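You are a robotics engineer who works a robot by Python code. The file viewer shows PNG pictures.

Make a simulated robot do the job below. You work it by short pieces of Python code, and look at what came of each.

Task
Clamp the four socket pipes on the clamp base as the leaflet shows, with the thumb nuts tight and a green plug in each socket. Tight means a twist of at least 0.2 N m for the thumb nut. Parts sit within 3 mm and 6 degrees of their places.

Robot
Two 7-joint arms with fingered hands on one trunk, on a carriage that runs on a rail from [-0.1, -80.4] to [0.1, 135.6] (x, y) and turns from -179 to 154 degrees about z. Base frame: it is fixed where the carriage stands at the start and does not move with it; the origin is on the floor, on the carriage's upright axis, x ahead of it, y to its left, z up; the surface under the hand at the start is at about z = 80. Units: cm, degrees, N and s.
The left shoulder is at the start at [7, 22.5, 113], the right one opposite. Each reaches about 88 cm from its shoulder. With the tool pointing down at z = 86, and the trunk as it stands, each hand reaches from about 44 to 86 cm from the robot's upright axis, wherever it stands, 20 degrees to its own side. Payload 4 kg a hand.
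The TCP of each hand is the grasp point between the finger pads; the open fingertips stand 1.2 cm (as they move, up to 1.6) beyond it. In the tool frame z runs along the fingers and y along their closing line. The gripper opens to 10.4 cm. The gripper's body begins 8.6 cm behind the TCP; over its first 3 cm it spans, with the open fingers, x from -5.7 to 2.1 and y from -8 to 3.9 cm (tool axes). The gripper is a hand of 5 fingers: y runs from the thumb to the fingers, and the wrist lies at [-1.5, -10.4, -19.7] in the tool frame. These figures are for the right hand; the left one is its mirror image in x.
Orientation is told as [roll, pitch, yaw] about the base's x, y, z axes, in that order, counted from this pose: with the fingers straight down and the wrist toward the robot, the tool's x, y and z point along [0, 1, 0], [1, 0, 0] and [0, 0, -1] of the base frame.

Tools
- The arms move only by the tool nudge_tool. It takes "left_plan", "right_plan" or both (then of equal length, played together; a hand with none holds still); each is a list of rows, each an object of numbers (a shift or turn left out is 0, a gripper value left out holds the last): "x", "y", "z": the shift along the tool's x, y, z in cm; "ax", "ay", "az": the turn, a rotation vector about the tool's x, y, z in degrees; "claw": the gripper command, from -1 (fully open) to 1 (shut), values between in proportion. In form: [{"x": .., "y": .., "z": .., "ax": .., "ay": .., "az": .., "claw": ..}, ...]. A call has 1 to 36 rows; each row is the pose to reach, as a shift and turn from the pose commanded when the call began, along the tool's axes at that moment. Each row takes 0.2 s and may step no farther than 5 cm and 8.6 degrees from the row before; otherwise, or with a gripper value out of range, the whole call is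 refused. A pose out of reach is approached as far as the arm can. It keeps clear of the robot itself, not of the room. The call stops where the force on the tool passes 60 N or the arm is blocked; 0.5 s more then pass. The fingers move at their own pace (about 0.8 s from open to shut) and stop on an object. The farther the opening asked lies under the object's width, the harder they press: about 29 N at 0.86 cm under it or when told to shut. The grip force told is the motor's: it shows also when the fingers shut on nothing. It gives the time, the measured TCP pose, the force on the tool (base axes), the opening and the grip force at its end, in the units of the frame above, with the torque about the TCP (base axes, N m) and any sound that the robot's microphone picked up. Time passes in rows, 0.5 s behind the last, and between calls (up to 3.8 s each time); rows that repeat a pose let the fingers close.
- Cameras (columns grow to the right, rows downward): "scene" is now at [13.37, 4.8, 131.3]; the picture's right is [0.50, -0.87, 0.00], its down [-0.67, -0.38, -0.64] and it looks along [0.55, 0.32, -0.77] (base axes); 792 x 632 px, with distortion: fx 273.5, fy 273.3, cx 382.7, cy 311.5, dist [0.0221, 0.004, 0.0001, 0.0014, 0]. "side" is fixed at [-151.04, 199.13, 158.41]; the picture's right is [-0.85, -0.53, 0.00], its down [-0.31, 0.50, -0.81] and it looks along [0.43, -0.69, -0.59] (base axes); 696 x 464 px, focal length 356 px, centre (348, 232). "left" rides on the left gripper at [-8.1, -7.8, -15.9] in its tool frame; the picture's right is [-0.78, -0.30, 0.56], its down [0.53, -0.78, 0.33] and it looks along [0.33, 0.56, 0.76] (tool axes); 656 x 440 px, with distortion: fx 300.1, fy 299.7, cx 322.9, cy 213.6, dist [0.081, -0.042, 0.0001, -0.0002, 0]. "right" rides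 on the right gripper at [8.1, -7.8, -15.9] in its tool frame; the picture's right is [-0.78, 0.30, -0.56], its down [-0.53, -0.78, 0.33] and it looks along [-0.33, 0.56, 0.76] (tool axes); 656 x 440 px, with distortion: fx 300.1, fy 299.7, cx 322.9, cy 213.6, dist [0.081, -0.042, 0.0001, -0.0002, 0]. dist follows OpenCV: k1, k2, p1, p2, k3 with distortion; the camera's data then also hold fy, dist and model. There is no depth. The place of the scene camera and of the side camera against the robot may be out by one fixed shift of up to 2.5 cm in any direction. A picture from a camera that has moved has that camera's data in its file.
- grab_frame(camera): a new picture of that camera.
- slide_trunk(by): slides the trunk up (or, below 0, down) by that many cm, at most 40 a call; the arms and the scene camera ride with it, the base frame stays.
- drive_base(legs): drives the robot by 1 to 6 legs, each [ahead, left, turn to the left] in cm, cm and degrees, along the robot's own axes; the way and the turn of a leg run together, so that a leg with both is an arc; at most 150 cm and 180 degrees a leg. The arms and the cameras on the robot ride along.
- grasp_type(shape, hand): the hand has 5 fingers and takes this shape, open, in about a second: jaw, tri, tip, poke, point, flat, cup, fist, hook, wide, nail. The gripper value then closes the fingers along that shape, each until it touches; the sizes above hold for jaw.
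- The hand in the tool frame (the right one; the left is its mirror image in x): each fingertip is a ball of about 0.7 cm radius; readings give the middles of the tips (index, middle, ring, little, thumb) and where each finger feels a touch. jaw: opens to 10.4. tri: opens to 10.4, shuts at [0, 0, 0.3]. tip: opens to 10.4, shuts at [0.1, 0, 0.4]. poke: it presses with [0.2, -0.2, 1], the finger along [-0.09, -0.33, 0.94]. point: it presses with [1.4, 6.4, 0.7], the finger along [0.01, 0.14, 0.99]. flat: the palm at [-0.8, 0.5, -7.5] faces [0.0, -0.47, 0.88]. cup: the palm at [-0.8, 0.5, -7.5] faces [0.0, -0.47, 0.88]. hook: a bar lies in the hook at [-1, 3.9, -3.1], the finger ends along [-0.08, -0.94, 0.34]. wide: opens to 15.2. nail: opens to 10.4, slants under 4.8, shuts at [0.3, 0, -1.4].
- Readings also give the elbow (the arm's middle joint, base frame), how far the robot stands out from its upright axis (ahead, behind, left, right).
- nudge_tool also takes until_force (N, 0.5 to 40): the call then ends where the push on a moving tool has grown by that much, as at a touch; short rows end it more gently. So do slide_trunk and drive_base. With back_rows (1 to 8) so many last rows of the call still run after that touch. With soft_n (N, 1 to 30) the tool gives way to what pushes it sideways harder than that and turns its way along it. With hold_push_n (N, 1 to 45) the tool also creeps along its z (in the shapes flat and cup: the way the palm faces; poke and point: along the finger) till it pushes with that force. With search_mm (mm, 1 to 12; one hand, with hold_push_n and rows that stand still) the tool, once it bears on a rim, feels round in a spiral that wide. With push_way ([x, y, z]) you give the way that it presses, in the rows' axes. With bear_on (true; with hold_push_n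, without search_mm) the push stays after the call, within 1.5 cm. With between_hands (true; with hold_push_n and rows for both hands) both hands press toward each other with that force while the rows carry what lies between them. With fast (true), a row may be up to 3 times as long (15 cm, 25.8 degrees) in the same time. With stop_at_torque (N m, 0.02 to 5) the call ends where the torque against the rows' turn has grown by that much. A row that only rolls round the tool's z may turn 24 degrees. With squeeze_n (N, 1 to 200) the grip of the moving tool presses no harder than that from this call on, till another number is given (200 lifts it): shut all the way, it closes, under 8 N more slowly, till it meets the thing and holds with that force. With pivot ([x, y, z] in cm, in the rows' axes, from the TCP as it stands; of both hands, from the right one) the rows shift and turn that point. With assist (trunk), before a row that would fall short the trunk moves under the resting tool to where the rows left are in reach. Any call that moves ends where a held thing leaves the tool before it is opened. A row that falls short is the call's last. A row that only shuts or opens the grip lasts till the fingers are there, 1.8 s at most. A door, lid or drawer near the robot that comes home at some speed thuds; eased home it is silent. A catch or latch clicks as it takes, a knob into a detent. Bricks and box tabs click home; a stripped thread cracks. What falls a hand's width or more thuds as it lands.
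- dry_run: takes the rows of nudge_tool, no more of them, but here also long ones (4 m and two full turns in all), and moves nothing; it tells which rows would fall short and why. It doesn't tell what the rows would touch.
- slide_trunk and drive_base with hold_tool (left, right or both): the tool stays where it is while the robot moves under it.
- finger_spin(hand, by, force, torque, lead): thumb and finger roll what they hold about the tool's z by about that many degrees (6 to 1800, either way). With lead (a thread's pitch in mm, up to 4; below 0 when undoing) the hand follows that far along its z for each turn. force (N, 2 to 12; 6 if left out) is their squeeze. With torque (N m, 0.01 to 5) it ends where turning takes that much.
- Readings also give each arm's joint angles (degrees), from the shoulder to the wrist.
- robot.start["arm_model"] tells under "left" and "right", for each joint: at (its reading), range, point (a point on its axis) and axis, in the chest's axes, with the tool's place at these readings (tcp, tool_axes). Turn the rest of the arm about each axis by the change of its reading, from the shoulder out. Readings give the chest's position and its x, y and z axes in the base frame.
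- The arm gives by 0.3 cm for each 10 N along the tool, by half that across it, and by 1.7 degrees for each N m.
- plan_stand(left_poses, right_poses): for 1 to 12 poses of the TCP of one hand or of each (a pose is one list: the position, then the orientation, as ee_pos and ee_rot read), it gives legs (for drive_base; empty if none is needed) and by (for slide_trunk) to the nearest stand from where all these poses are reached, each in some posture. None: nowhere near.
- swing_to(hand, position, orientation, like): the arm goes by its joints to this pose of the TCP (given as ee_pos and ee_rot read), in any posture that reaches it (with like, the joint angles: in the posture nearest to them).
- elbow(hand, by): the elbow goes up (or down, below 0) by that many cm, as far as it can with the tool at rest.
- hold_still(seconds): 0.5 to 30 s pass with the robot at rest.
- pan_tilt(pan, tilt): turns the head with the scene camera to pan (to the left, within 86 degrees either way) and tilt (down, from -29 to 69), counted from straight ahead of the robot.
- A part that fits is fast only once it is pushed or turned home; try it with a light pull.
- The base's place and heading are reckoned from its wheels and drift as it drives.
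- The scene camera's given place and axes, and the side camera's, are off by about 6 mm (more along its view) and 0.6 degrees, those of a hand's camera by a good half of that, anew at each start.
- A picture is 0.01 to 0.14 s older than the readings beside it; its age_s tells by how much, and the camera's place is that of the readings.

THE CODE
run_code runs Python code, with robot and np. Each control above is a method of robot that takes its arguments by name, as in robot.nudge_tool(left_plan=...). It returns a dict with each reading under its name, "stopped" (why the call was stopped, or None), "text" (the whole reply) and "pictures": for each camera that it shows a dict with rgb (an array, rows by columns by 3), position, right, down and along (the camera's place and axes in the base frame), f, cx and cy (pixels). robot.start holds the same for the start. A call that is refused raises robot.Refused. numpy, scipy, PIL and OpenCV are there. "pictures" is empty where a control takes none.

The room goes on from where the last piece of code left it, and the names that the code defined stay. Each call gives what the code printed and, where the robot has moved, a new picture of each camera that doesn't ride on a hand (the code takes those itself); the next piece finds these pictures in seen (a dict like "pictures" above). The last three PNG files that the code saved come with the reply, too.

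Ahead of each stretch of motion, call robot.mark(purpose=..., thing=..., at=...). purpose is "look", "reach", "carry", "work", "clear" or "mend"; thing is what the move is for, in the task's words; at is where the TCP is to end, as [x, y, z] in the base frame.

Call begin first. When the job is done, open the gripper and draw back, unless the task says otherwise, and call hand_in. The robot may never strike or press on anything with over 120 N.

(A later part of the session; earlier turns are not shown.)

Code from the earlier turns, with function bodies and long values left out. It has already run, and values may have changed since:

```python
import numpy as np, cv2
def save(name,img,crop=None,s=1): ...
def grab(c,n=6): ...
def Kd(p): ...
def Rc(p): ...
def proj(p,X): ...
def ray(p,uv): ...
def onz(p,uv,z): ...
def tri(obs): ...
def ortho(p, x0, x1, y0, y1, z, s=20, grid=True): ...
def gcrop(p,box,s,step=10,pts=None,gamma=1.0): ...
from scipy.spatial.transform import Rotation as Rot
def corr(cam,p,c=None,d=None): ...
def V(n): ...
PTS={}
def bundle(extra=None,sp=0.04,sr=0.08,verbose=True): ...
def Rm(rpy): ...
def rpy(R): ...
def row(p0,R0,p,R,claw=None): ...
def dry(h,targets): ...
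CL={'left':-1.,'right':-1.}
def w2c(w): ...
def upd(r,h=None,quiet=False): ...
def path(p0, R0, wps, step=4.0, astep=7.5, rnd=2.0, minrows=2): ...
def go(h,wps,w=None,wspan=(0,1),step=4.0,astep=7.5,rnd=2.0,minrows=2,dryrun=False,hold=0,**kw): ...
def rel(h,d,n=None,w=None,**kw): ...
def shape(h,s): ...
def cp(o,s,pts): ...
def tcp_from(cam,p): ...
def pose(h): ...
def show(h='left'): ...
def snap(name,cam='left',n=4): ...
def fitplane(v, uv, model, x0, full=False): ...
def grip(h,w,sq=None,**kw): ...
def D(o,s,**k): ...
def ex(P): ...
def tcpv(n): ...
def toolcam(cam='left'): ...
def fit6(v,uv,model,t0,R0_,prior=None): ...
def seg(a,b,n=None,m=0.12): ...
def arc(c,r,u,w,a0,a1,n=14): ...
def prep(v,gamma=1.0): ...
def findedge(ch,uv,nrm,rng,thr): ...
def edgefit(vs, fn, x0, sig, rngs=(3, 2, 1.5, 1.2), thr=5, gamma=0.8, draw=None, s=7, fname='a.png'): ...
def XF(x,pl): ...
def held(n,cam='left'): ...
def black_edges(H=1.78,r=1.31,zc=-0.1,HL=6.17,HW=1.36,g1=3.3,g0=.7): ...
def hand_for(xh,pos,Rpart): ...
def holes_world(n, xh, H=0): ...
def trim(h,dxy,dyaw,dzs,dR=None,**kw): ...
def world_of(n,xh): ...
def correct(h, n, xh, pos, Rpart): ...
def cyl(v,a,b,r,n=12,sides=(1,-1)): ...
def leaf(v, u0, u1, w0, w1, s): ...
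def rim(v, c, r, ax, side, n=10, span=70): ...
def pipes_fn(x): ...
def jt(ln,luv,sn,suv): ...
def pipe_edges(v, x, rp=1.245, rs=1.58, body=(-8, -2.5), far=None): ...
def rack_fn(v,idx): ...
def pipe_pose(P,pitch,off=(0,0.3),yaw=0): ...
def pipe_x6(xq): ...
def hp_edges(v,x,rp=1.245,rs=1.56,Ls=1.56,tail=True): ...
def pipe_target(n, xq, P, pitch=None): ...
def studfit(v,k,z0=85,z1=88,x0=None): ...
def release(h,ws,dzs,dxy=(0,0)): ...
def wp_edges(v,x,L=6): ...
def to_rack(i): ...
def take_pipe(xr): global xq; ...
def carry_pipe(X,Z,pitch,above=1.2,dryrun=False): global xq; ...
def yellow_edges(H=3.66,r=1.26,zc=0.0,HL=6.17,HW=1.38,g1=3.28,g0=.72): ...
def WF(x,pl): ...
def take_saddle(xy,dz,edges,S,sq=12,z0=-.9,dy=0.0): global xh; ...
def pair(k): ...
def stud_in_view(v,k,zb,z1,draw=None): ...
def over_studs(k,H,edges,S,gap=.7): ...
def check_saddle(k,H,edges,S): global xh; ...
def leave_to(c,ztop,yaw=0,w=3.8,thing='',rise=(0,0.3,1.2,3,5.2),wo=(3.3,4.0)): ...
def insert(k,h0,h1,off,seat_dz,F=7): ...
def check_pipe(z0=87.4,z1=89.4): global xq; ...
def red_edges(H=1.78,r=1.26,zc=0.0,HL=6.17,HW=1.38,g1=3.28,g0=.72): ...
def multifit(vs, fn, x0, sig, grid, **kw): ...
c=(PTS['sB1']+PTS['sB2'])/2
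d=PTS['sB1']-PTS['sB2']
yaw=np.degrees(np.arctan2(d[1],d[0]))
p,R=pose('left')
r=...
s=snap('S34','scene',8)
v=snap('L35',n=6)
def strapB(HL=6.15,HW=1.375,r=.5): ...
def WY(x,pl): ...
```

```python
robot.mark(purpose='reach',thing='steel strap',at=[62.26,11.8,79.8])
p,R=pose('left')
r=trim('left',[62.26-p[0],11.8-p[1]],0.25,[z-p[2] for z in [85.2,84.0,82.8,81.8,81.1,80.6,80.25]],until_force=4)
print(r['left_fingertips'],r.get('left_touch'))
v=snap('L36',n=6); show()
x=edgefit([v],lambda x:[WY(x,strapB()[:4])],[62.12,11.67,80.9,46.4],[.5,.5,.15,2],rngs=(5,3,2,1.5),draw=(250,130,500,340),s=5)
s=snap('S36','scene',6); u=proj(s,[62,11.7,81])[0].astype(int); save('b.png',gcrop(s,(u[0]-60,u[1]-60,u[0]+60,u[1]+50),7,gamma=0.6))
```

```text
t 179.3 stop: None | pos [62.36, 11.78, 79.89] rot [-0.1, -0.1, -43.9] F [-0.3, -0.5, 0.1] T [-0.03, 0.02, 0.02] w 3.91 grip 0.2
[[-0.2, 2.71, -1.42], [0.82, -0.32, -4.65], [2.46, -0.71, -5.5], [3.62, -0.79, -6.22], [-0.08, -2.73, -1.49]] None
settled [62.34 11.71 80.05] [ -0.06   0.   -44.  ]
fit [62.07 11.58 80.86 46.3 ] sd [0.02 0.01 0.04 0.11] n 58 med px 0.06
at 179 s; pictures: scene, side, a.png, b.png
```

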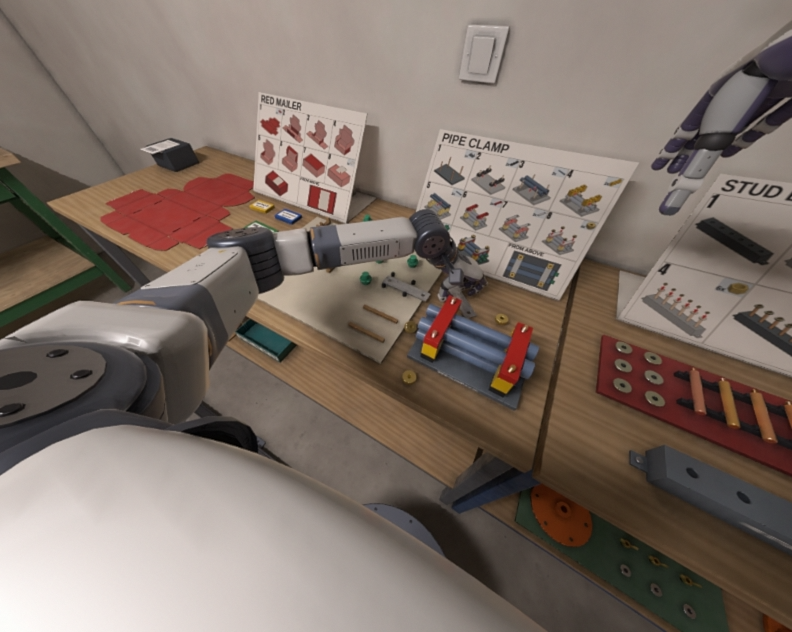

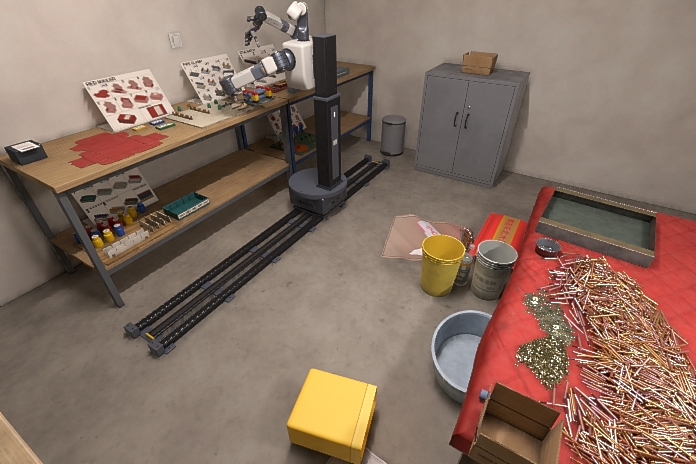

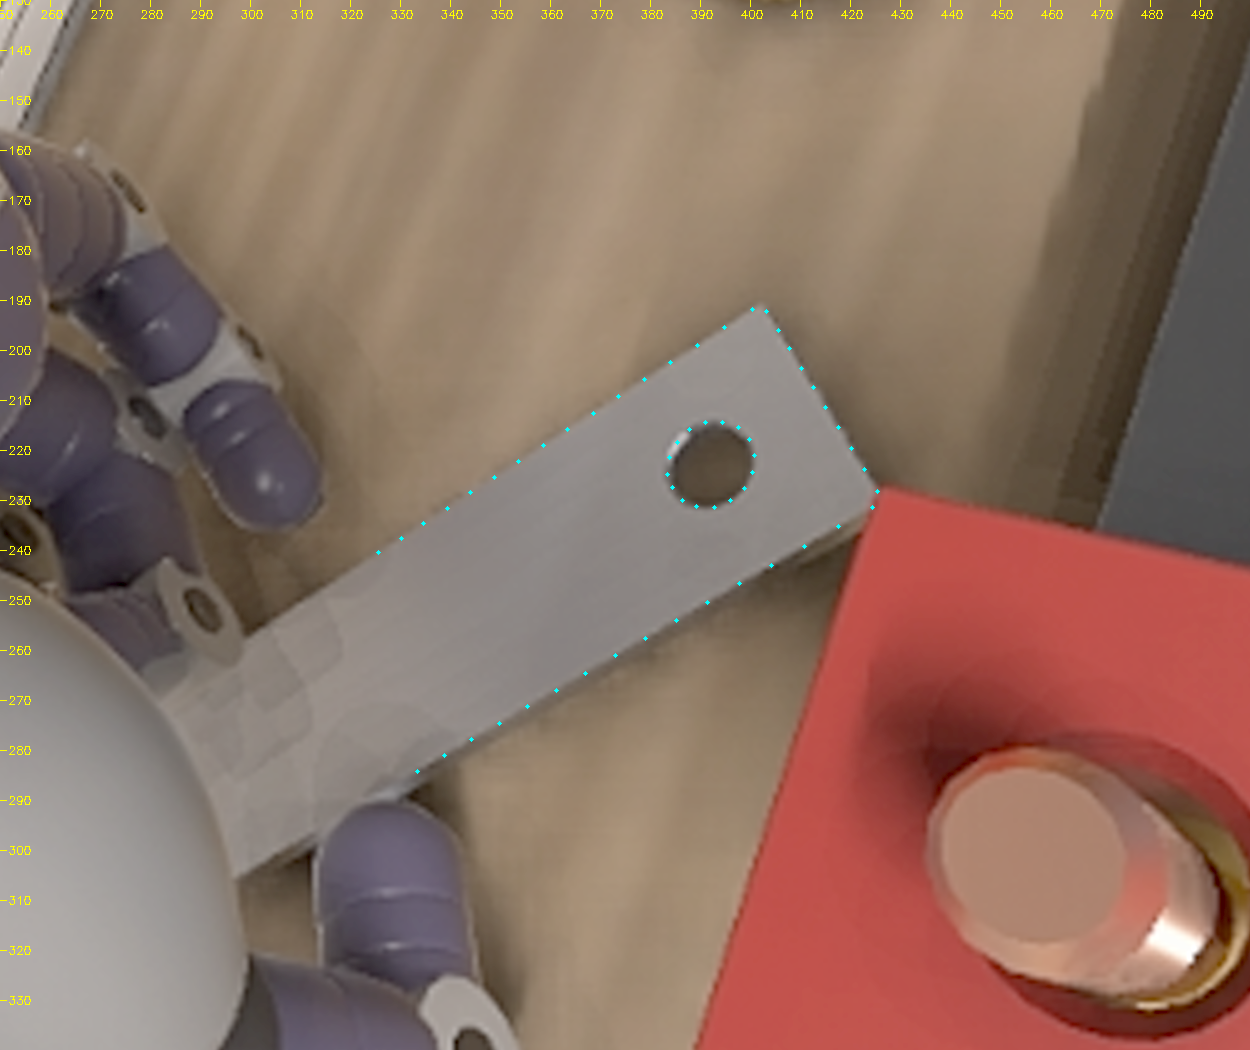

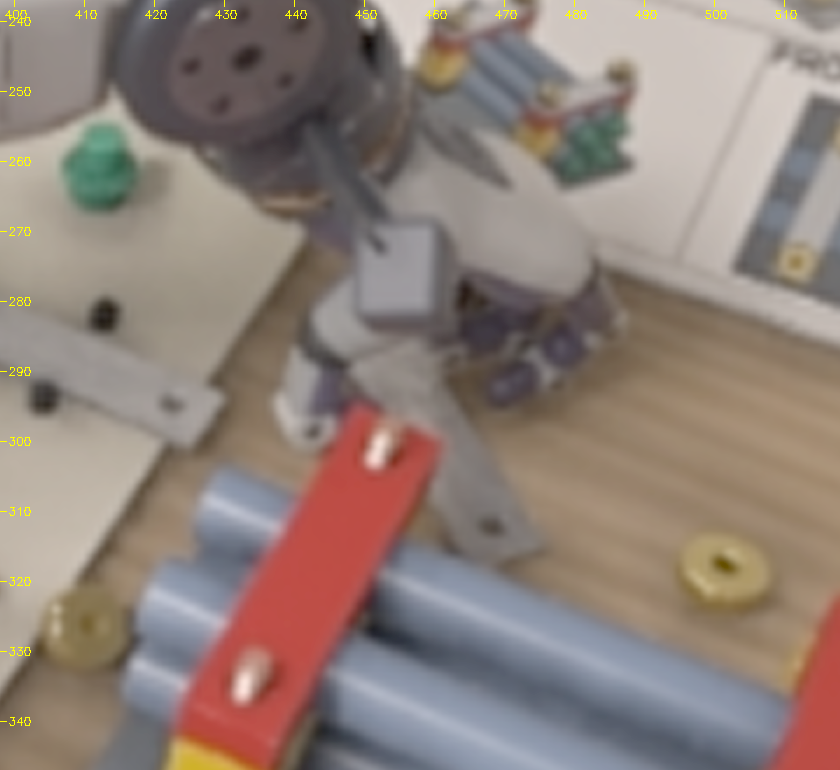

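```python
r=upd(robot.nudge_tool(left_plan=[{}]*5,hold_push_n=3),'left'); print(r['text'][-500:]); print(r.get('left_touch'))
```

```text
t 180.8 stop: None | pos [62.49, 11.77, 79.34] rot [-0.1, -0.1, -43.9] F [-1.0, -0.4, 0.1] T [0.0, -0.01, 0.01] w 3.91 grip 0.0
 5.84, 0.38], [-2.85, 5.98, -0.04], [-4.32, 5.67, -1.86], [0.04, -5.83, 0.24]]
right_joint angles: [100.8, 26.2, -67.1, 95.8, -112.7, 102.0, -117.5]
right_elbow: [37.42, -36.02, 120.45]
left joints allow a turn about the tool's z of: [90.0, -170.0]
trunk travel left (down, up): [-63.1, 30.9]
robot x, y, heading: [0.2, -0.1, 0.1]
stands out: [68.3, 22.8, 157.6, 102.4]
chest position: [-0.05, 0.08, 113.66]
chest axes: [[1.0, 0.0, 0.0], [0.0, 1.0, 0.0], [0.0, 0.0, 1.0]]
head pan, tilt: [29.9, 50.3]
None
at 181 s; pictures: scene, side
```

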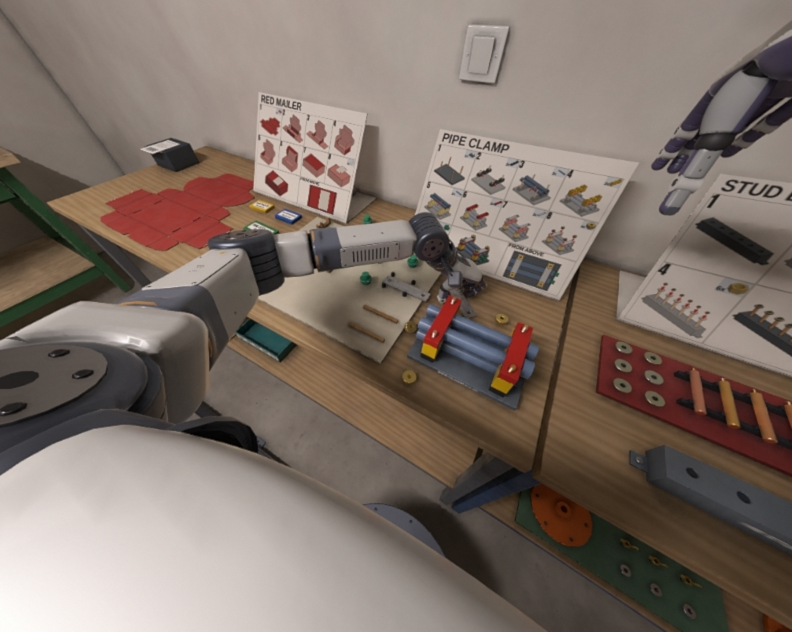

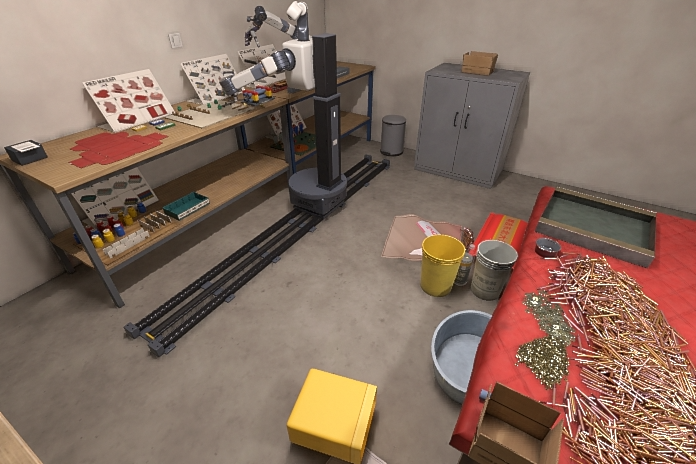

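```python
print(r['text'][:1600]); v=snap('L37',n=6); show()
x=edgefit([v],lambda x:[WY(x,strapB()[:4])],[62.12,11.67,80.9,46.4],[.5,.5,.15,2],rngs=(5,3,2,1.5),draw=(250,130,500,340),s=5)
p,R=tcpv('L37'); print(R.T@(x[:3]-p))
```

```text
clock: 180.8
left_ee_pos: [62.49, 11.77, 79.34]
left_ee_rot: [-0.1, -0.1, -43.9]
left_wrist_force: [-1.0, -0.4, 0.1]
left_mean force: [0.26, -0.03, -0.17]
left_ft_torque: [0.0, -0.01, 0.01]
left_width: 3.91
left_grip_force: 0.0
left_shape: nail
left_fingertips: [[-0.2, 2.71, -1.42], [0.82, -0.32, -4.65], [2.46, -0.71, -5.5], [3.62, -0.79, -6.22], [-0.08, -2.73, -1.49]]
left_joint angles: [61.8, 37.4, -72.4, 85.9, 66.9, -51.0, 2.0]
left_elbow: [32.15, 41.52, 101.09]
right_ee_pos: [57.55, -7.2, 115.07]
right_ee_rot: [0.0, 0.0, 0.0]
right_wrist_force: [1.1, -0.3, 0.2]
right_mean force: [0.13, -0.02, -0.06]
right_ft_torque: [0.01, 0.01, -0.05]
right_width: 10.34
right_grip_force: 0.2
right_shape: jaw
right_fingertips: [[0.63, 5.79, 0.28], [-1.01, 5.84, 0.38], [-2.85, 5.98, -0.04], [-4.32, 5.67, -1.86], [0.04, -5.83, 0.24]]
right_joint angles: [100.8, 26.2, -67.1, 95.8, -112.7, 102.0, -117.5]
right_elbow: [37.42, -36.02, 120.45]
left joints allow a turn about the tool's z of: [90.0, -170.0]
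trunk travel left (down, up): [-63.1, 30.9]
robot x, y, heading: [0.2, -0.1, 0.1]
stands out: [68.3, 22.8, 157.6, 102.4]
chest position: [-0.05, 0.08, 113.66]
chest axes: [[1.0, 0.0, 0.0], [0.0, 1.0, 0.0], [0.0, 0.0, 1.0]]
head pan, tilt: [29.9, 50.3]
settled [62.35 11.86 79.5 ] [ -0.05  -0.08 -43.91]
fit [62.1  11.71 80.92 46.39] sd [0.02 0.01 0.04 0.12] n 56 med px 0.06
[-0.29 -0.08 -1.42]
at 181 s; pictures: a.png
```

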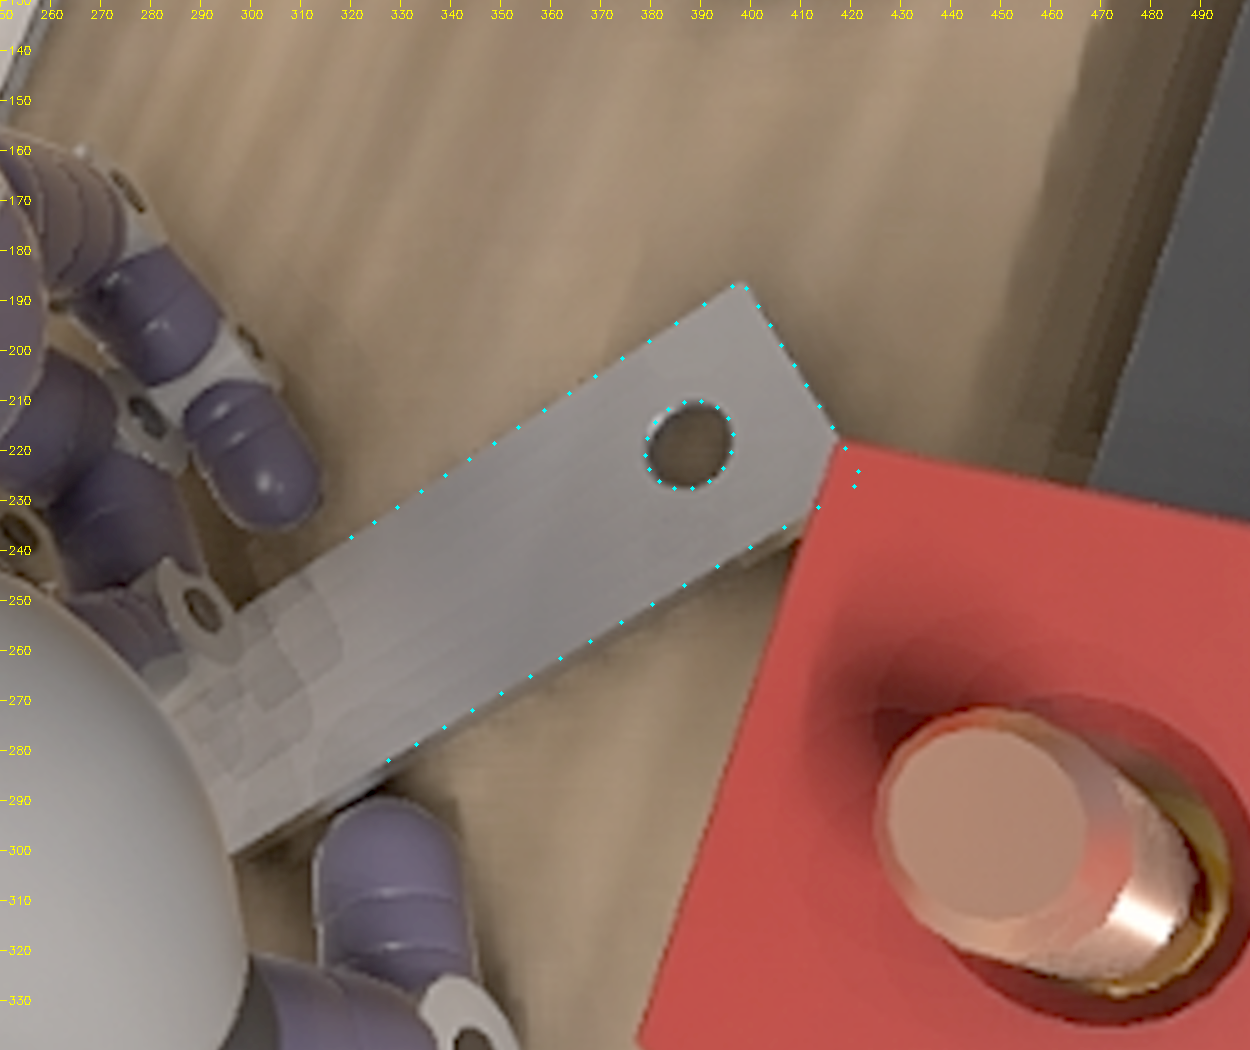

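```python
r=upd(robot.nudge_tool(left_plan=[{}]*6,hold_push_n=3),'left'); print(r['left_mean force'],r.get('left_touch'),r['left_fingertips']); show()
```

```text
t 182.4 stop: None | pos [62.45, 11.83, 79.35] rot [-0.2, -0.4, -43.9] F [-0.3, 0.9, 4.9] T [-0.1, -0.05, 0.0] w 3.94 grip 0.1
[-0.08, 0.36, 2.51] [[-0.44, 2.34, -0.59], None, None, None, None] [[-0.1, 2.59, -1.3], [0.82, -0.32, -4.65], [2.46, -0.71, -5.5], [3.62, -0.79, -6.22], [-0.13, -2.81, -1.51]]
settled [62.51 11.75 79.43] [ -0.07  -0.38 -44.  ]
at 182 s; pictures: scene, side
```

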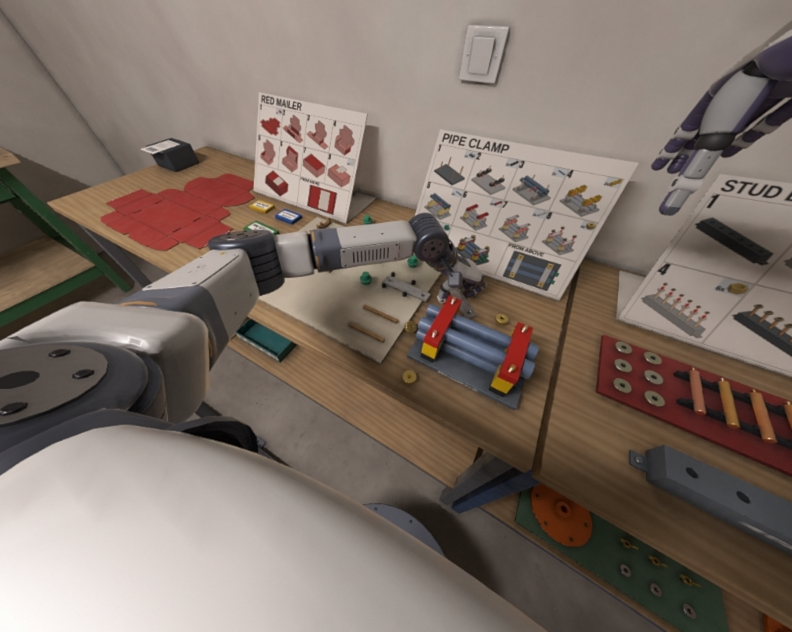

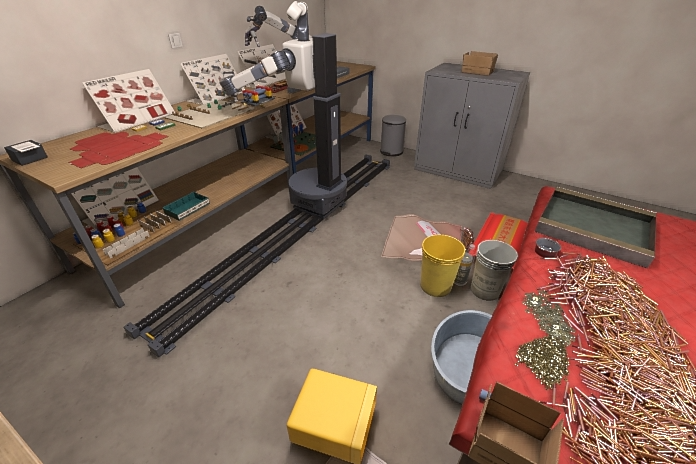

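```python
r=upd(robot.nudge_tool(left_plan=[dict(claw=1)],hold_push_n=3,squeeze_n=5),'left'); CL['left']=1.
print(r.get('left_touch'),r['left_fingertips']); v=snap('L38',n=6); show()
x=edgefit([v],lambda x:[WY(x,strapB()[:4])],[62.12,11.67,80.9,46.4],[.5,.5,.15,2],rngs=(5,3,2,1.5),draw=(250,130,500,340),s=5)
```

```text
t 183.9 stop: None | pos [62.31, 11.73, 79.27] rot [-0.2, -0.1, -43.8] F [-0.7, 0.2, 4.0] T [0.02, -0.01, 0.02] w 2.28 grip 4.9
[[-0.07, 1.33, -0.89], None, None, None, [-0.01, -1.48, -0.87]] [[-0.25, 1.79, -1.38], [0.88, -0.25, -5.1], [2.56, -0.82, -5.88], [3.65, -0.79, -6.64], [-0.22, -2.09, -1.47]]
settled [62.35 11.92 79.41] [  0.04  -0.04 -43.91]
fit [62.   11.83 80.84 46.01] sd [0.02 0.01 0.04 0.14] n 54 med px 0.08
at 184 s; pictures: scene, side, a.png
```

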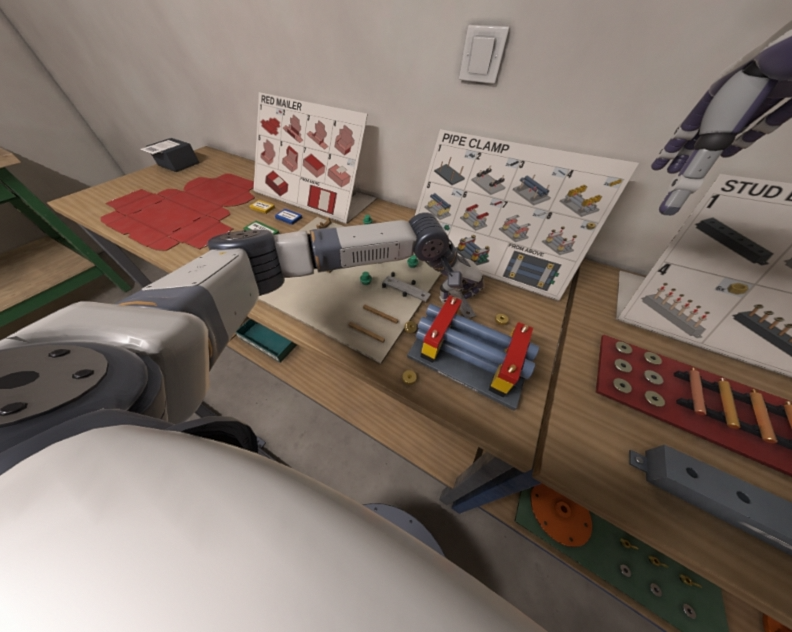

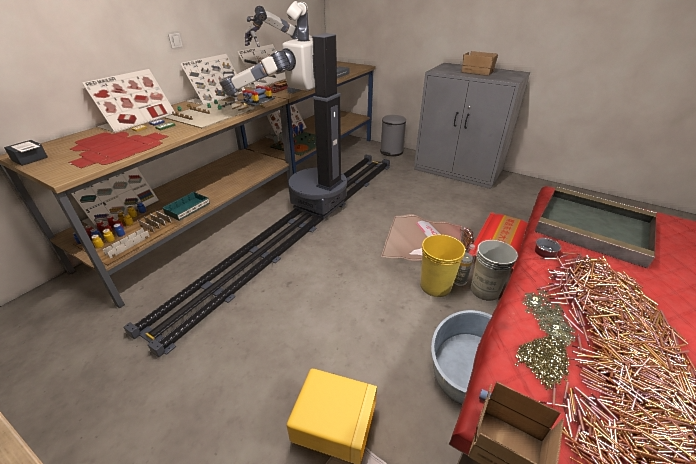

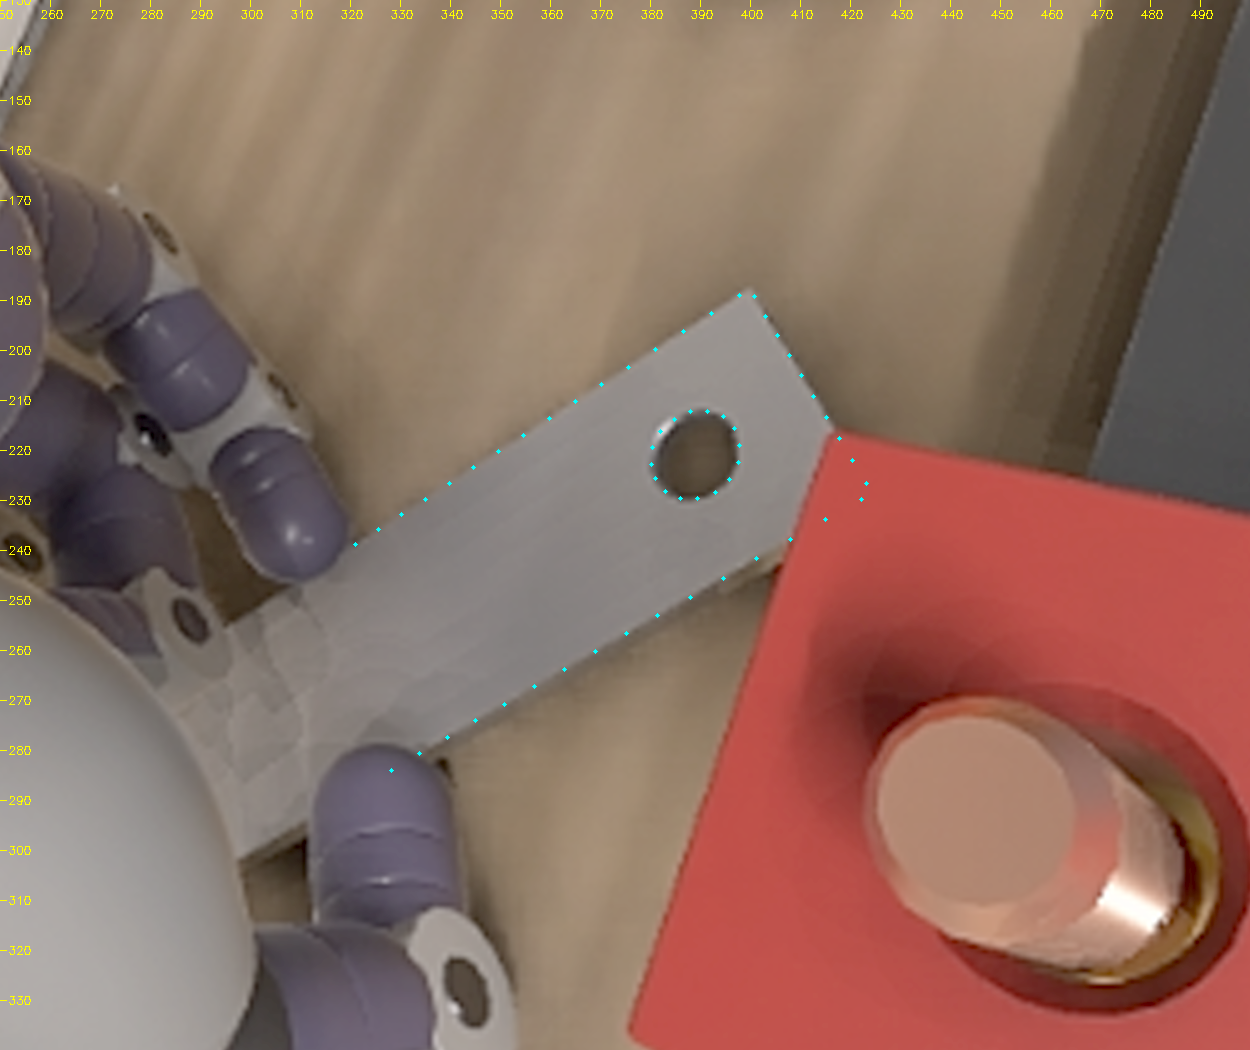

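```python
THING='steel strap'
c,a=pair('R'); robot.mark(purpose='carry',thing=THING,at=[float(c[0]),float(c[1]),87.8])
r=trim('left',[0,0],0,[.8,1.6,2.4,3.2,4.0])
print(r.get('left_touch'),r['left_fingertips']); v=snap('L39',n=6); show()
def strap_t(HL=6.15,HW=1.375,r=.48):
    return [seg((-HL,-HW,0),(-HL,HW,0),10),seg((-HL,HW,0),(-1.2,HW,0),16),seg((-HL,-HW,0),(-1.2,-HW,0),16),arc((-4.79,0,0),r,(1,0,0),(0,1,0),0,340,16),seg((.9,HW,0),(1.8,HW,0),4)]
xh=edgefit([held('L39')],lambda x:[XF(x,strap_t())],[-.3,-.1,-1.42,0,0,0],[.3,.3,.2,4,6,4],rngs=(8,5,3,2,1.5),draw=(250,130,500,340),s=5)
```

```text
t 185.3 stop: None | pos [62.33, 11.71, 83.03] rot [-0.2, 0.0, -43.8] F [0.3, -0.5, -0.4] T [0.01, -0.04, 0.01] w 2.12 grip 5.1
[[0.16, 1.29, -0.63], None, None, None, [0.08, -1.5, -0.64]] [[-0.34, 1.76, -1.25], [0.86, -0.25, -5.78], [2.55, -0.68, -6.45], [3.63, -0.57, -6.9], [-0.24, -1.96, -1.48]]
settled [62.27 11.74 83.1 ] [  0.01  -0.11 -43.89]
fit [-0.33  0.11 -1.42  7.82  0.51 -0.56] sd [0.09 0.11 0.2  2.8  4.02 2.86] n 12 med px 0.28
at 185 s; pictures: scene, side, a.png
```

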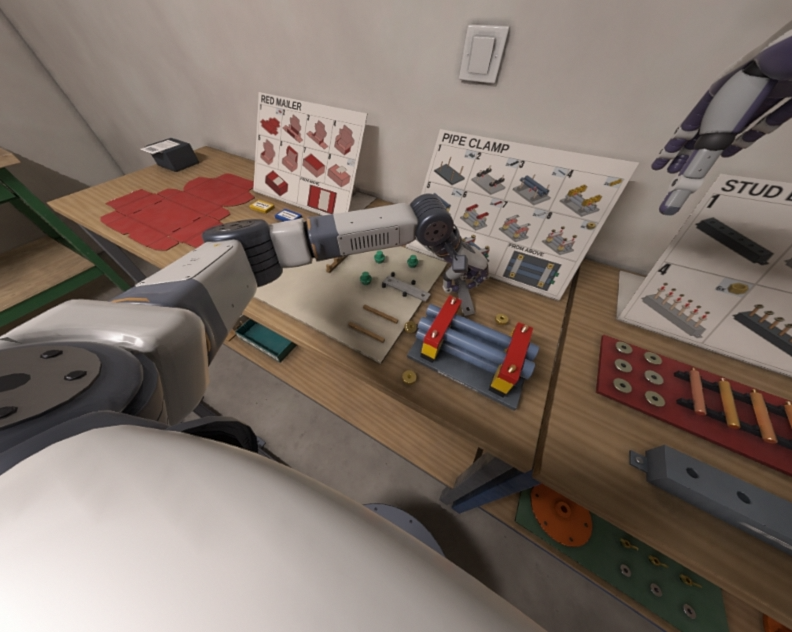

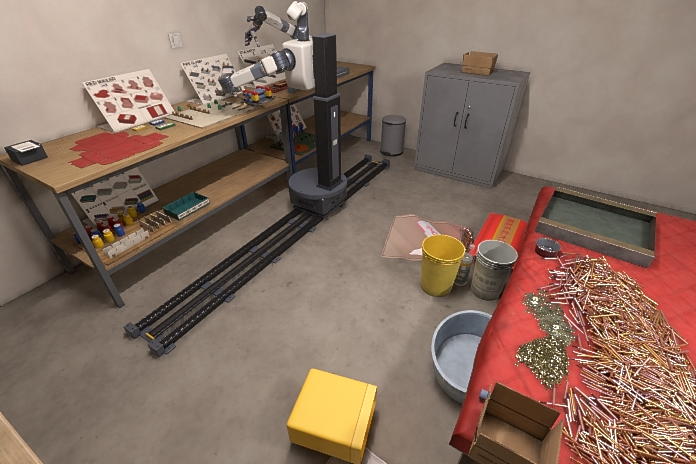

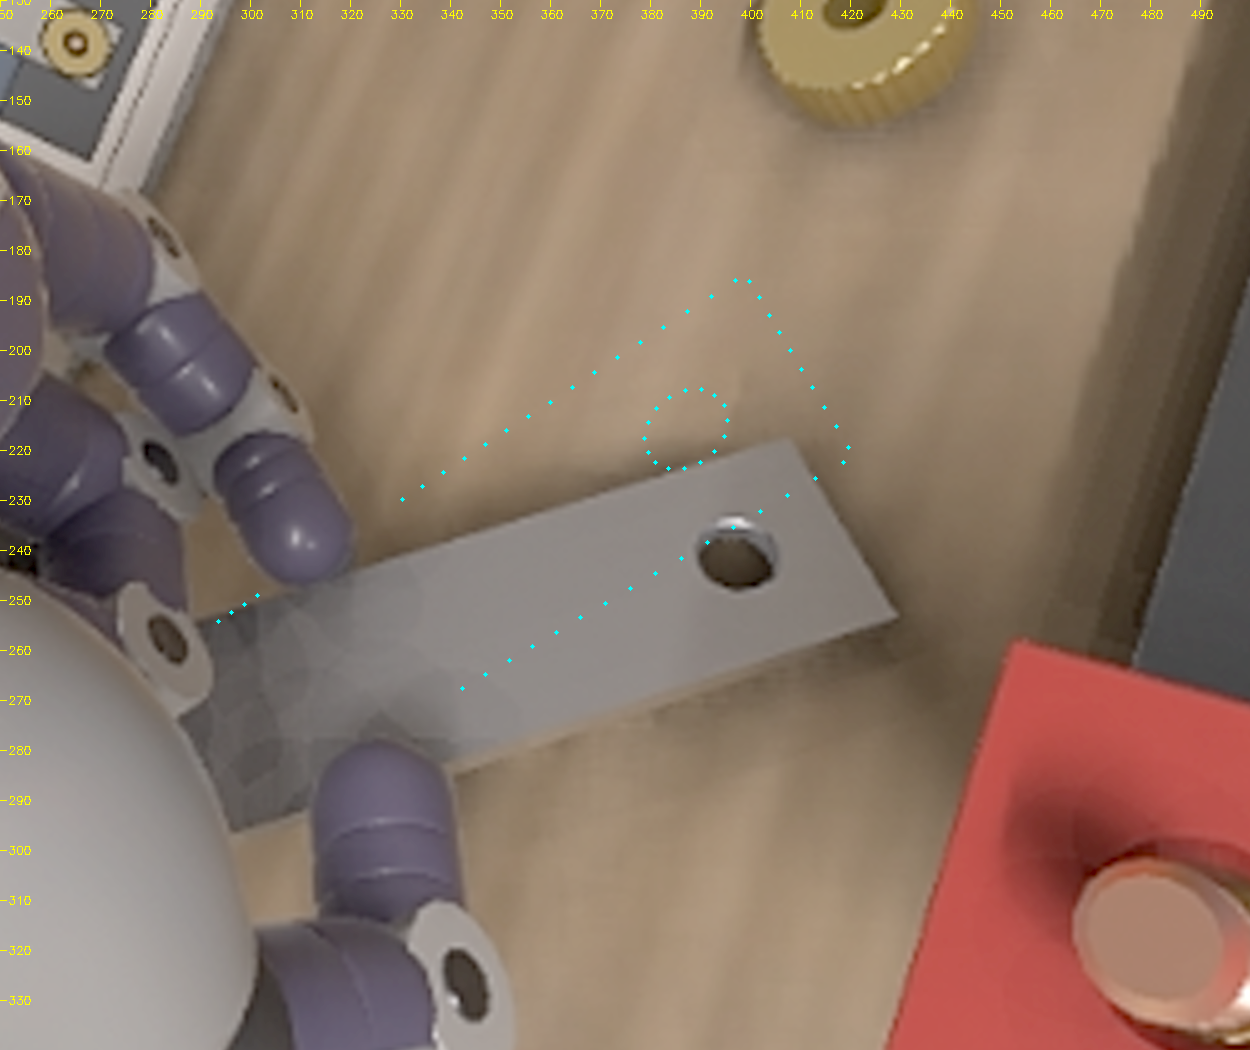

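```python
t=held('L39')
uv=cp((250,130),5,[(788,437),(898,614),(738,553),(360,568),(455,770)])
xx,e=fit6(t,uv[:3],[(-6.15,1.375,0),(-6.15,-1.375,0),(-4.79,0,0)],[-.3,0,-1.2],np.eye(3),prior=[.3,.1,.2,3,40,3]);print(xx,e)
xh=edgefit([t],lambda x:[XF(x,strap_t())],xx,[.3,.3,.2,4,6,4],rngs=(4,3,2,1.5),draw=(250,130,500,340),s=5)
pw,Rw=world_of('L39',xh); print(pw,[pw+Rw@[s,0,0] for s in(-6.15,6.15)])
s=snap('S39','scene',8); u=proj(s,[62,11.7,83])[0].astype(int); save('b.png',gcrop(s,(u[0]-50,u[1]-50,u[0]+50,u[1]+50),9,gamma=0.6))
```

```text
[-0.38 -0.13 -1.1   1.97 32.67 -0.73] [ 0.1  0.  -0.2  0.1  0.  -0.1]
fit [-0.33 -0.23 -1.15  1.13 31.46 -0.59] sd [0.03 0.05 0.1  0.69 0.63 0.35] n 57 med px 0.05
[61.88 11.66 84.24] [array([58.27,  7.86, 81.03]), array([65.49, 15.47, 87.45])]
at 185 s; pictures: a.png, b.png
```

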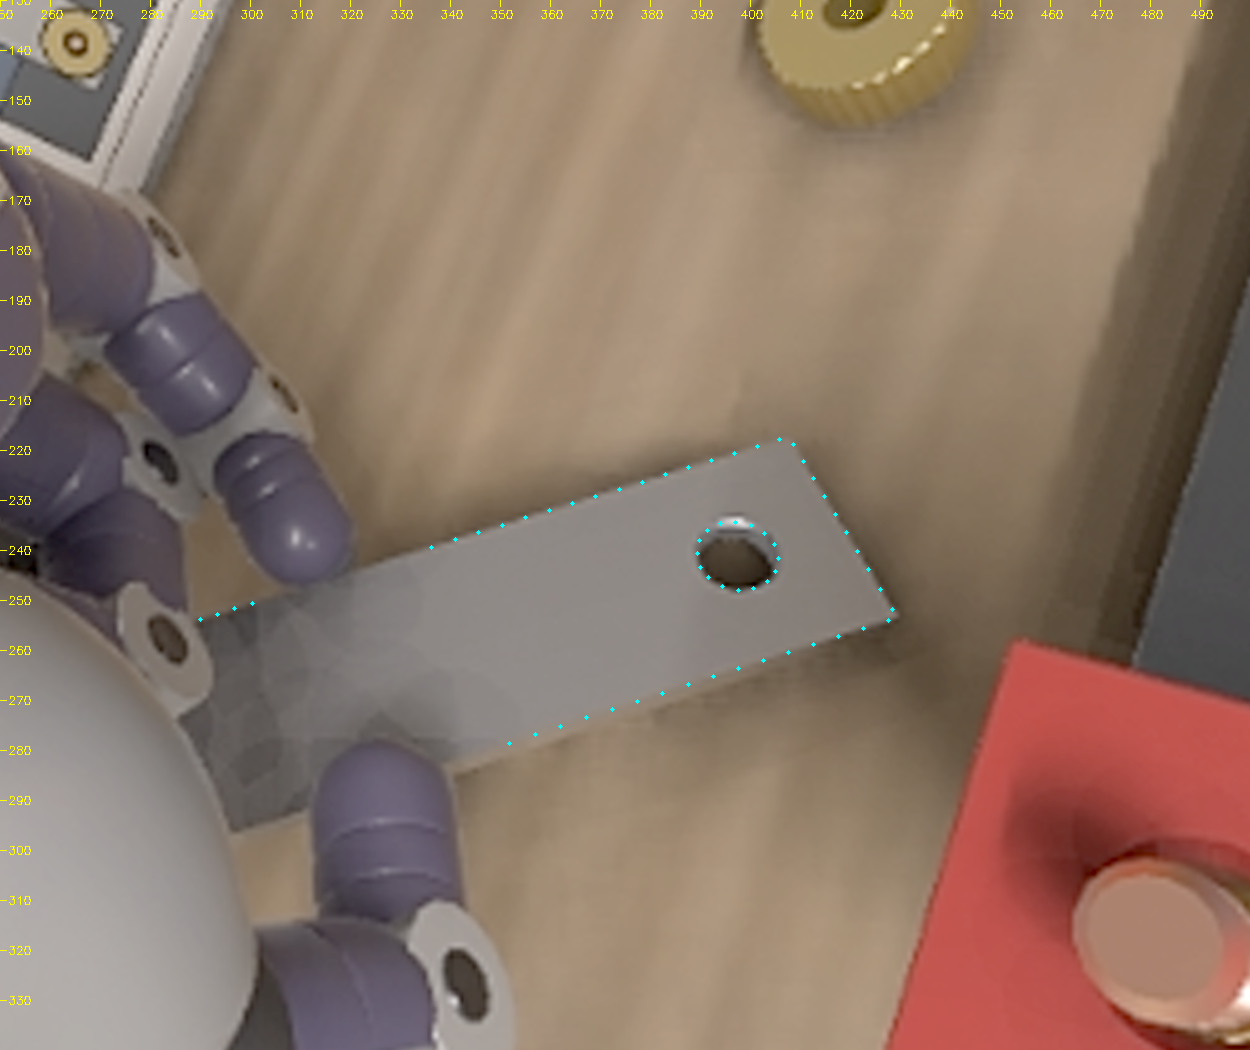

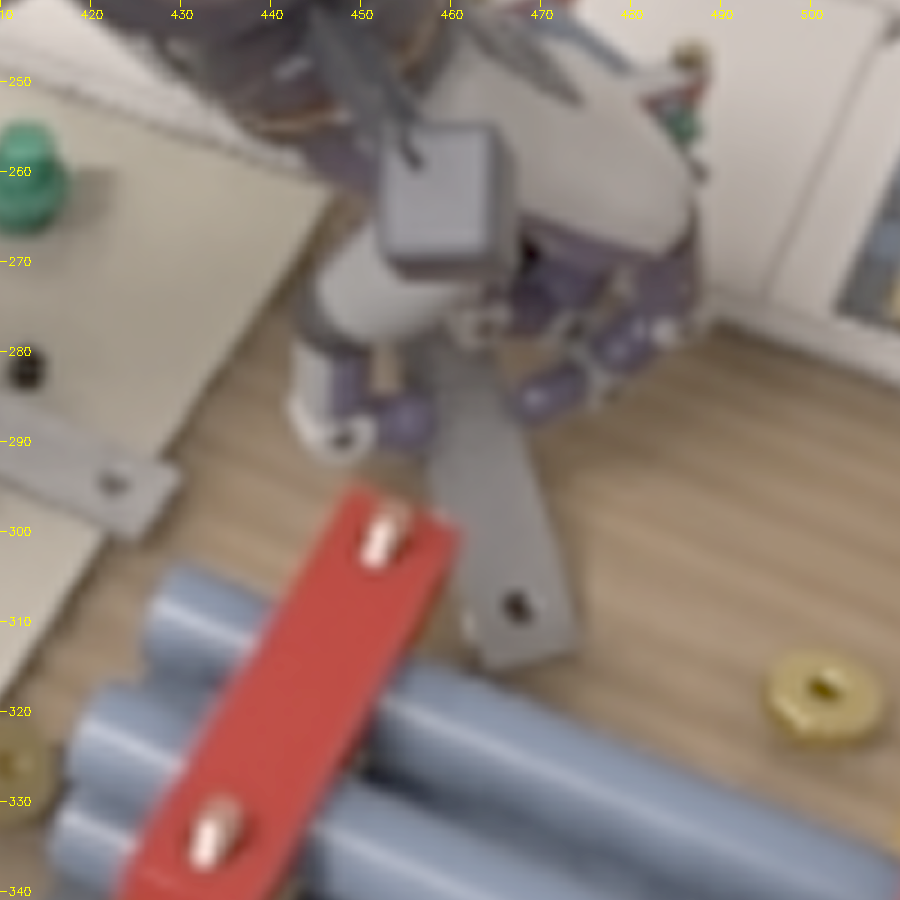

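```python
r=trim('left',[0,0],0,[.8,1.6,2.4,3.2])
print(r.get('left_touch'),r['left_fingertips']); v=snap('L40',n=6); show()
t=held('L40')
xh2=multifit([t],lambda x:[XF(x,strap_t())],xh,[.3,.3,.2,4,6,4],[(4,np.arange(-4,30,1.5)),(0,np.arange(-.3,.31,.15)),(2,[-.15,0,.15,.3])],draw=(250,130,500,340),s=5)
pw,Rw=world_of('L40',xh2); print(pw,[pw+Rw@[s,0,0] for s in(-6.15,6.15)])
s=snap('S40','scene',8); u=proj(s,[62,11.7,86])[0].astype(int); save('b.png',gcrop(s,(u[0]-50,u[1]-50,u[0]+50,u[1]+50),9,gamma=0.6))
```

```text
t 186.4 stop: None | pos [62.48, 11.78, 86.41] rot [-0.1, 0.0, -43.8] F [-0.1, -0.1, -0.6] T [0.0, 0.01, 0.01] w 2.12 grip 4.8
[[0.21, 1.26, -0.73], None, None, None, [0.14, -1.48, -0.72]] [[-0.34, 1.76, -1.25], [0.86, -0.25, -5.78], [2.55, -0.68, -6.45], [3.63, -0.57, -6.9], [-0.24, -1.96, -1.48]]
settled [62.41 11.81 86.56] [ -0.02  -0.17 -43.96]
fit [-0.33 -0.34 -1.43  2.87 31.54 -0.67] sd [0.04 0.06 0.12 0.71 0.85 0.51] n 61 med px 0.06
[61.93 11.81 87.99] [array([58.29,  8.04, 84.77]), array([65.57, 15.58, 91.21])]
at 186 s; pictures: scene, side, a.png, b.png
```

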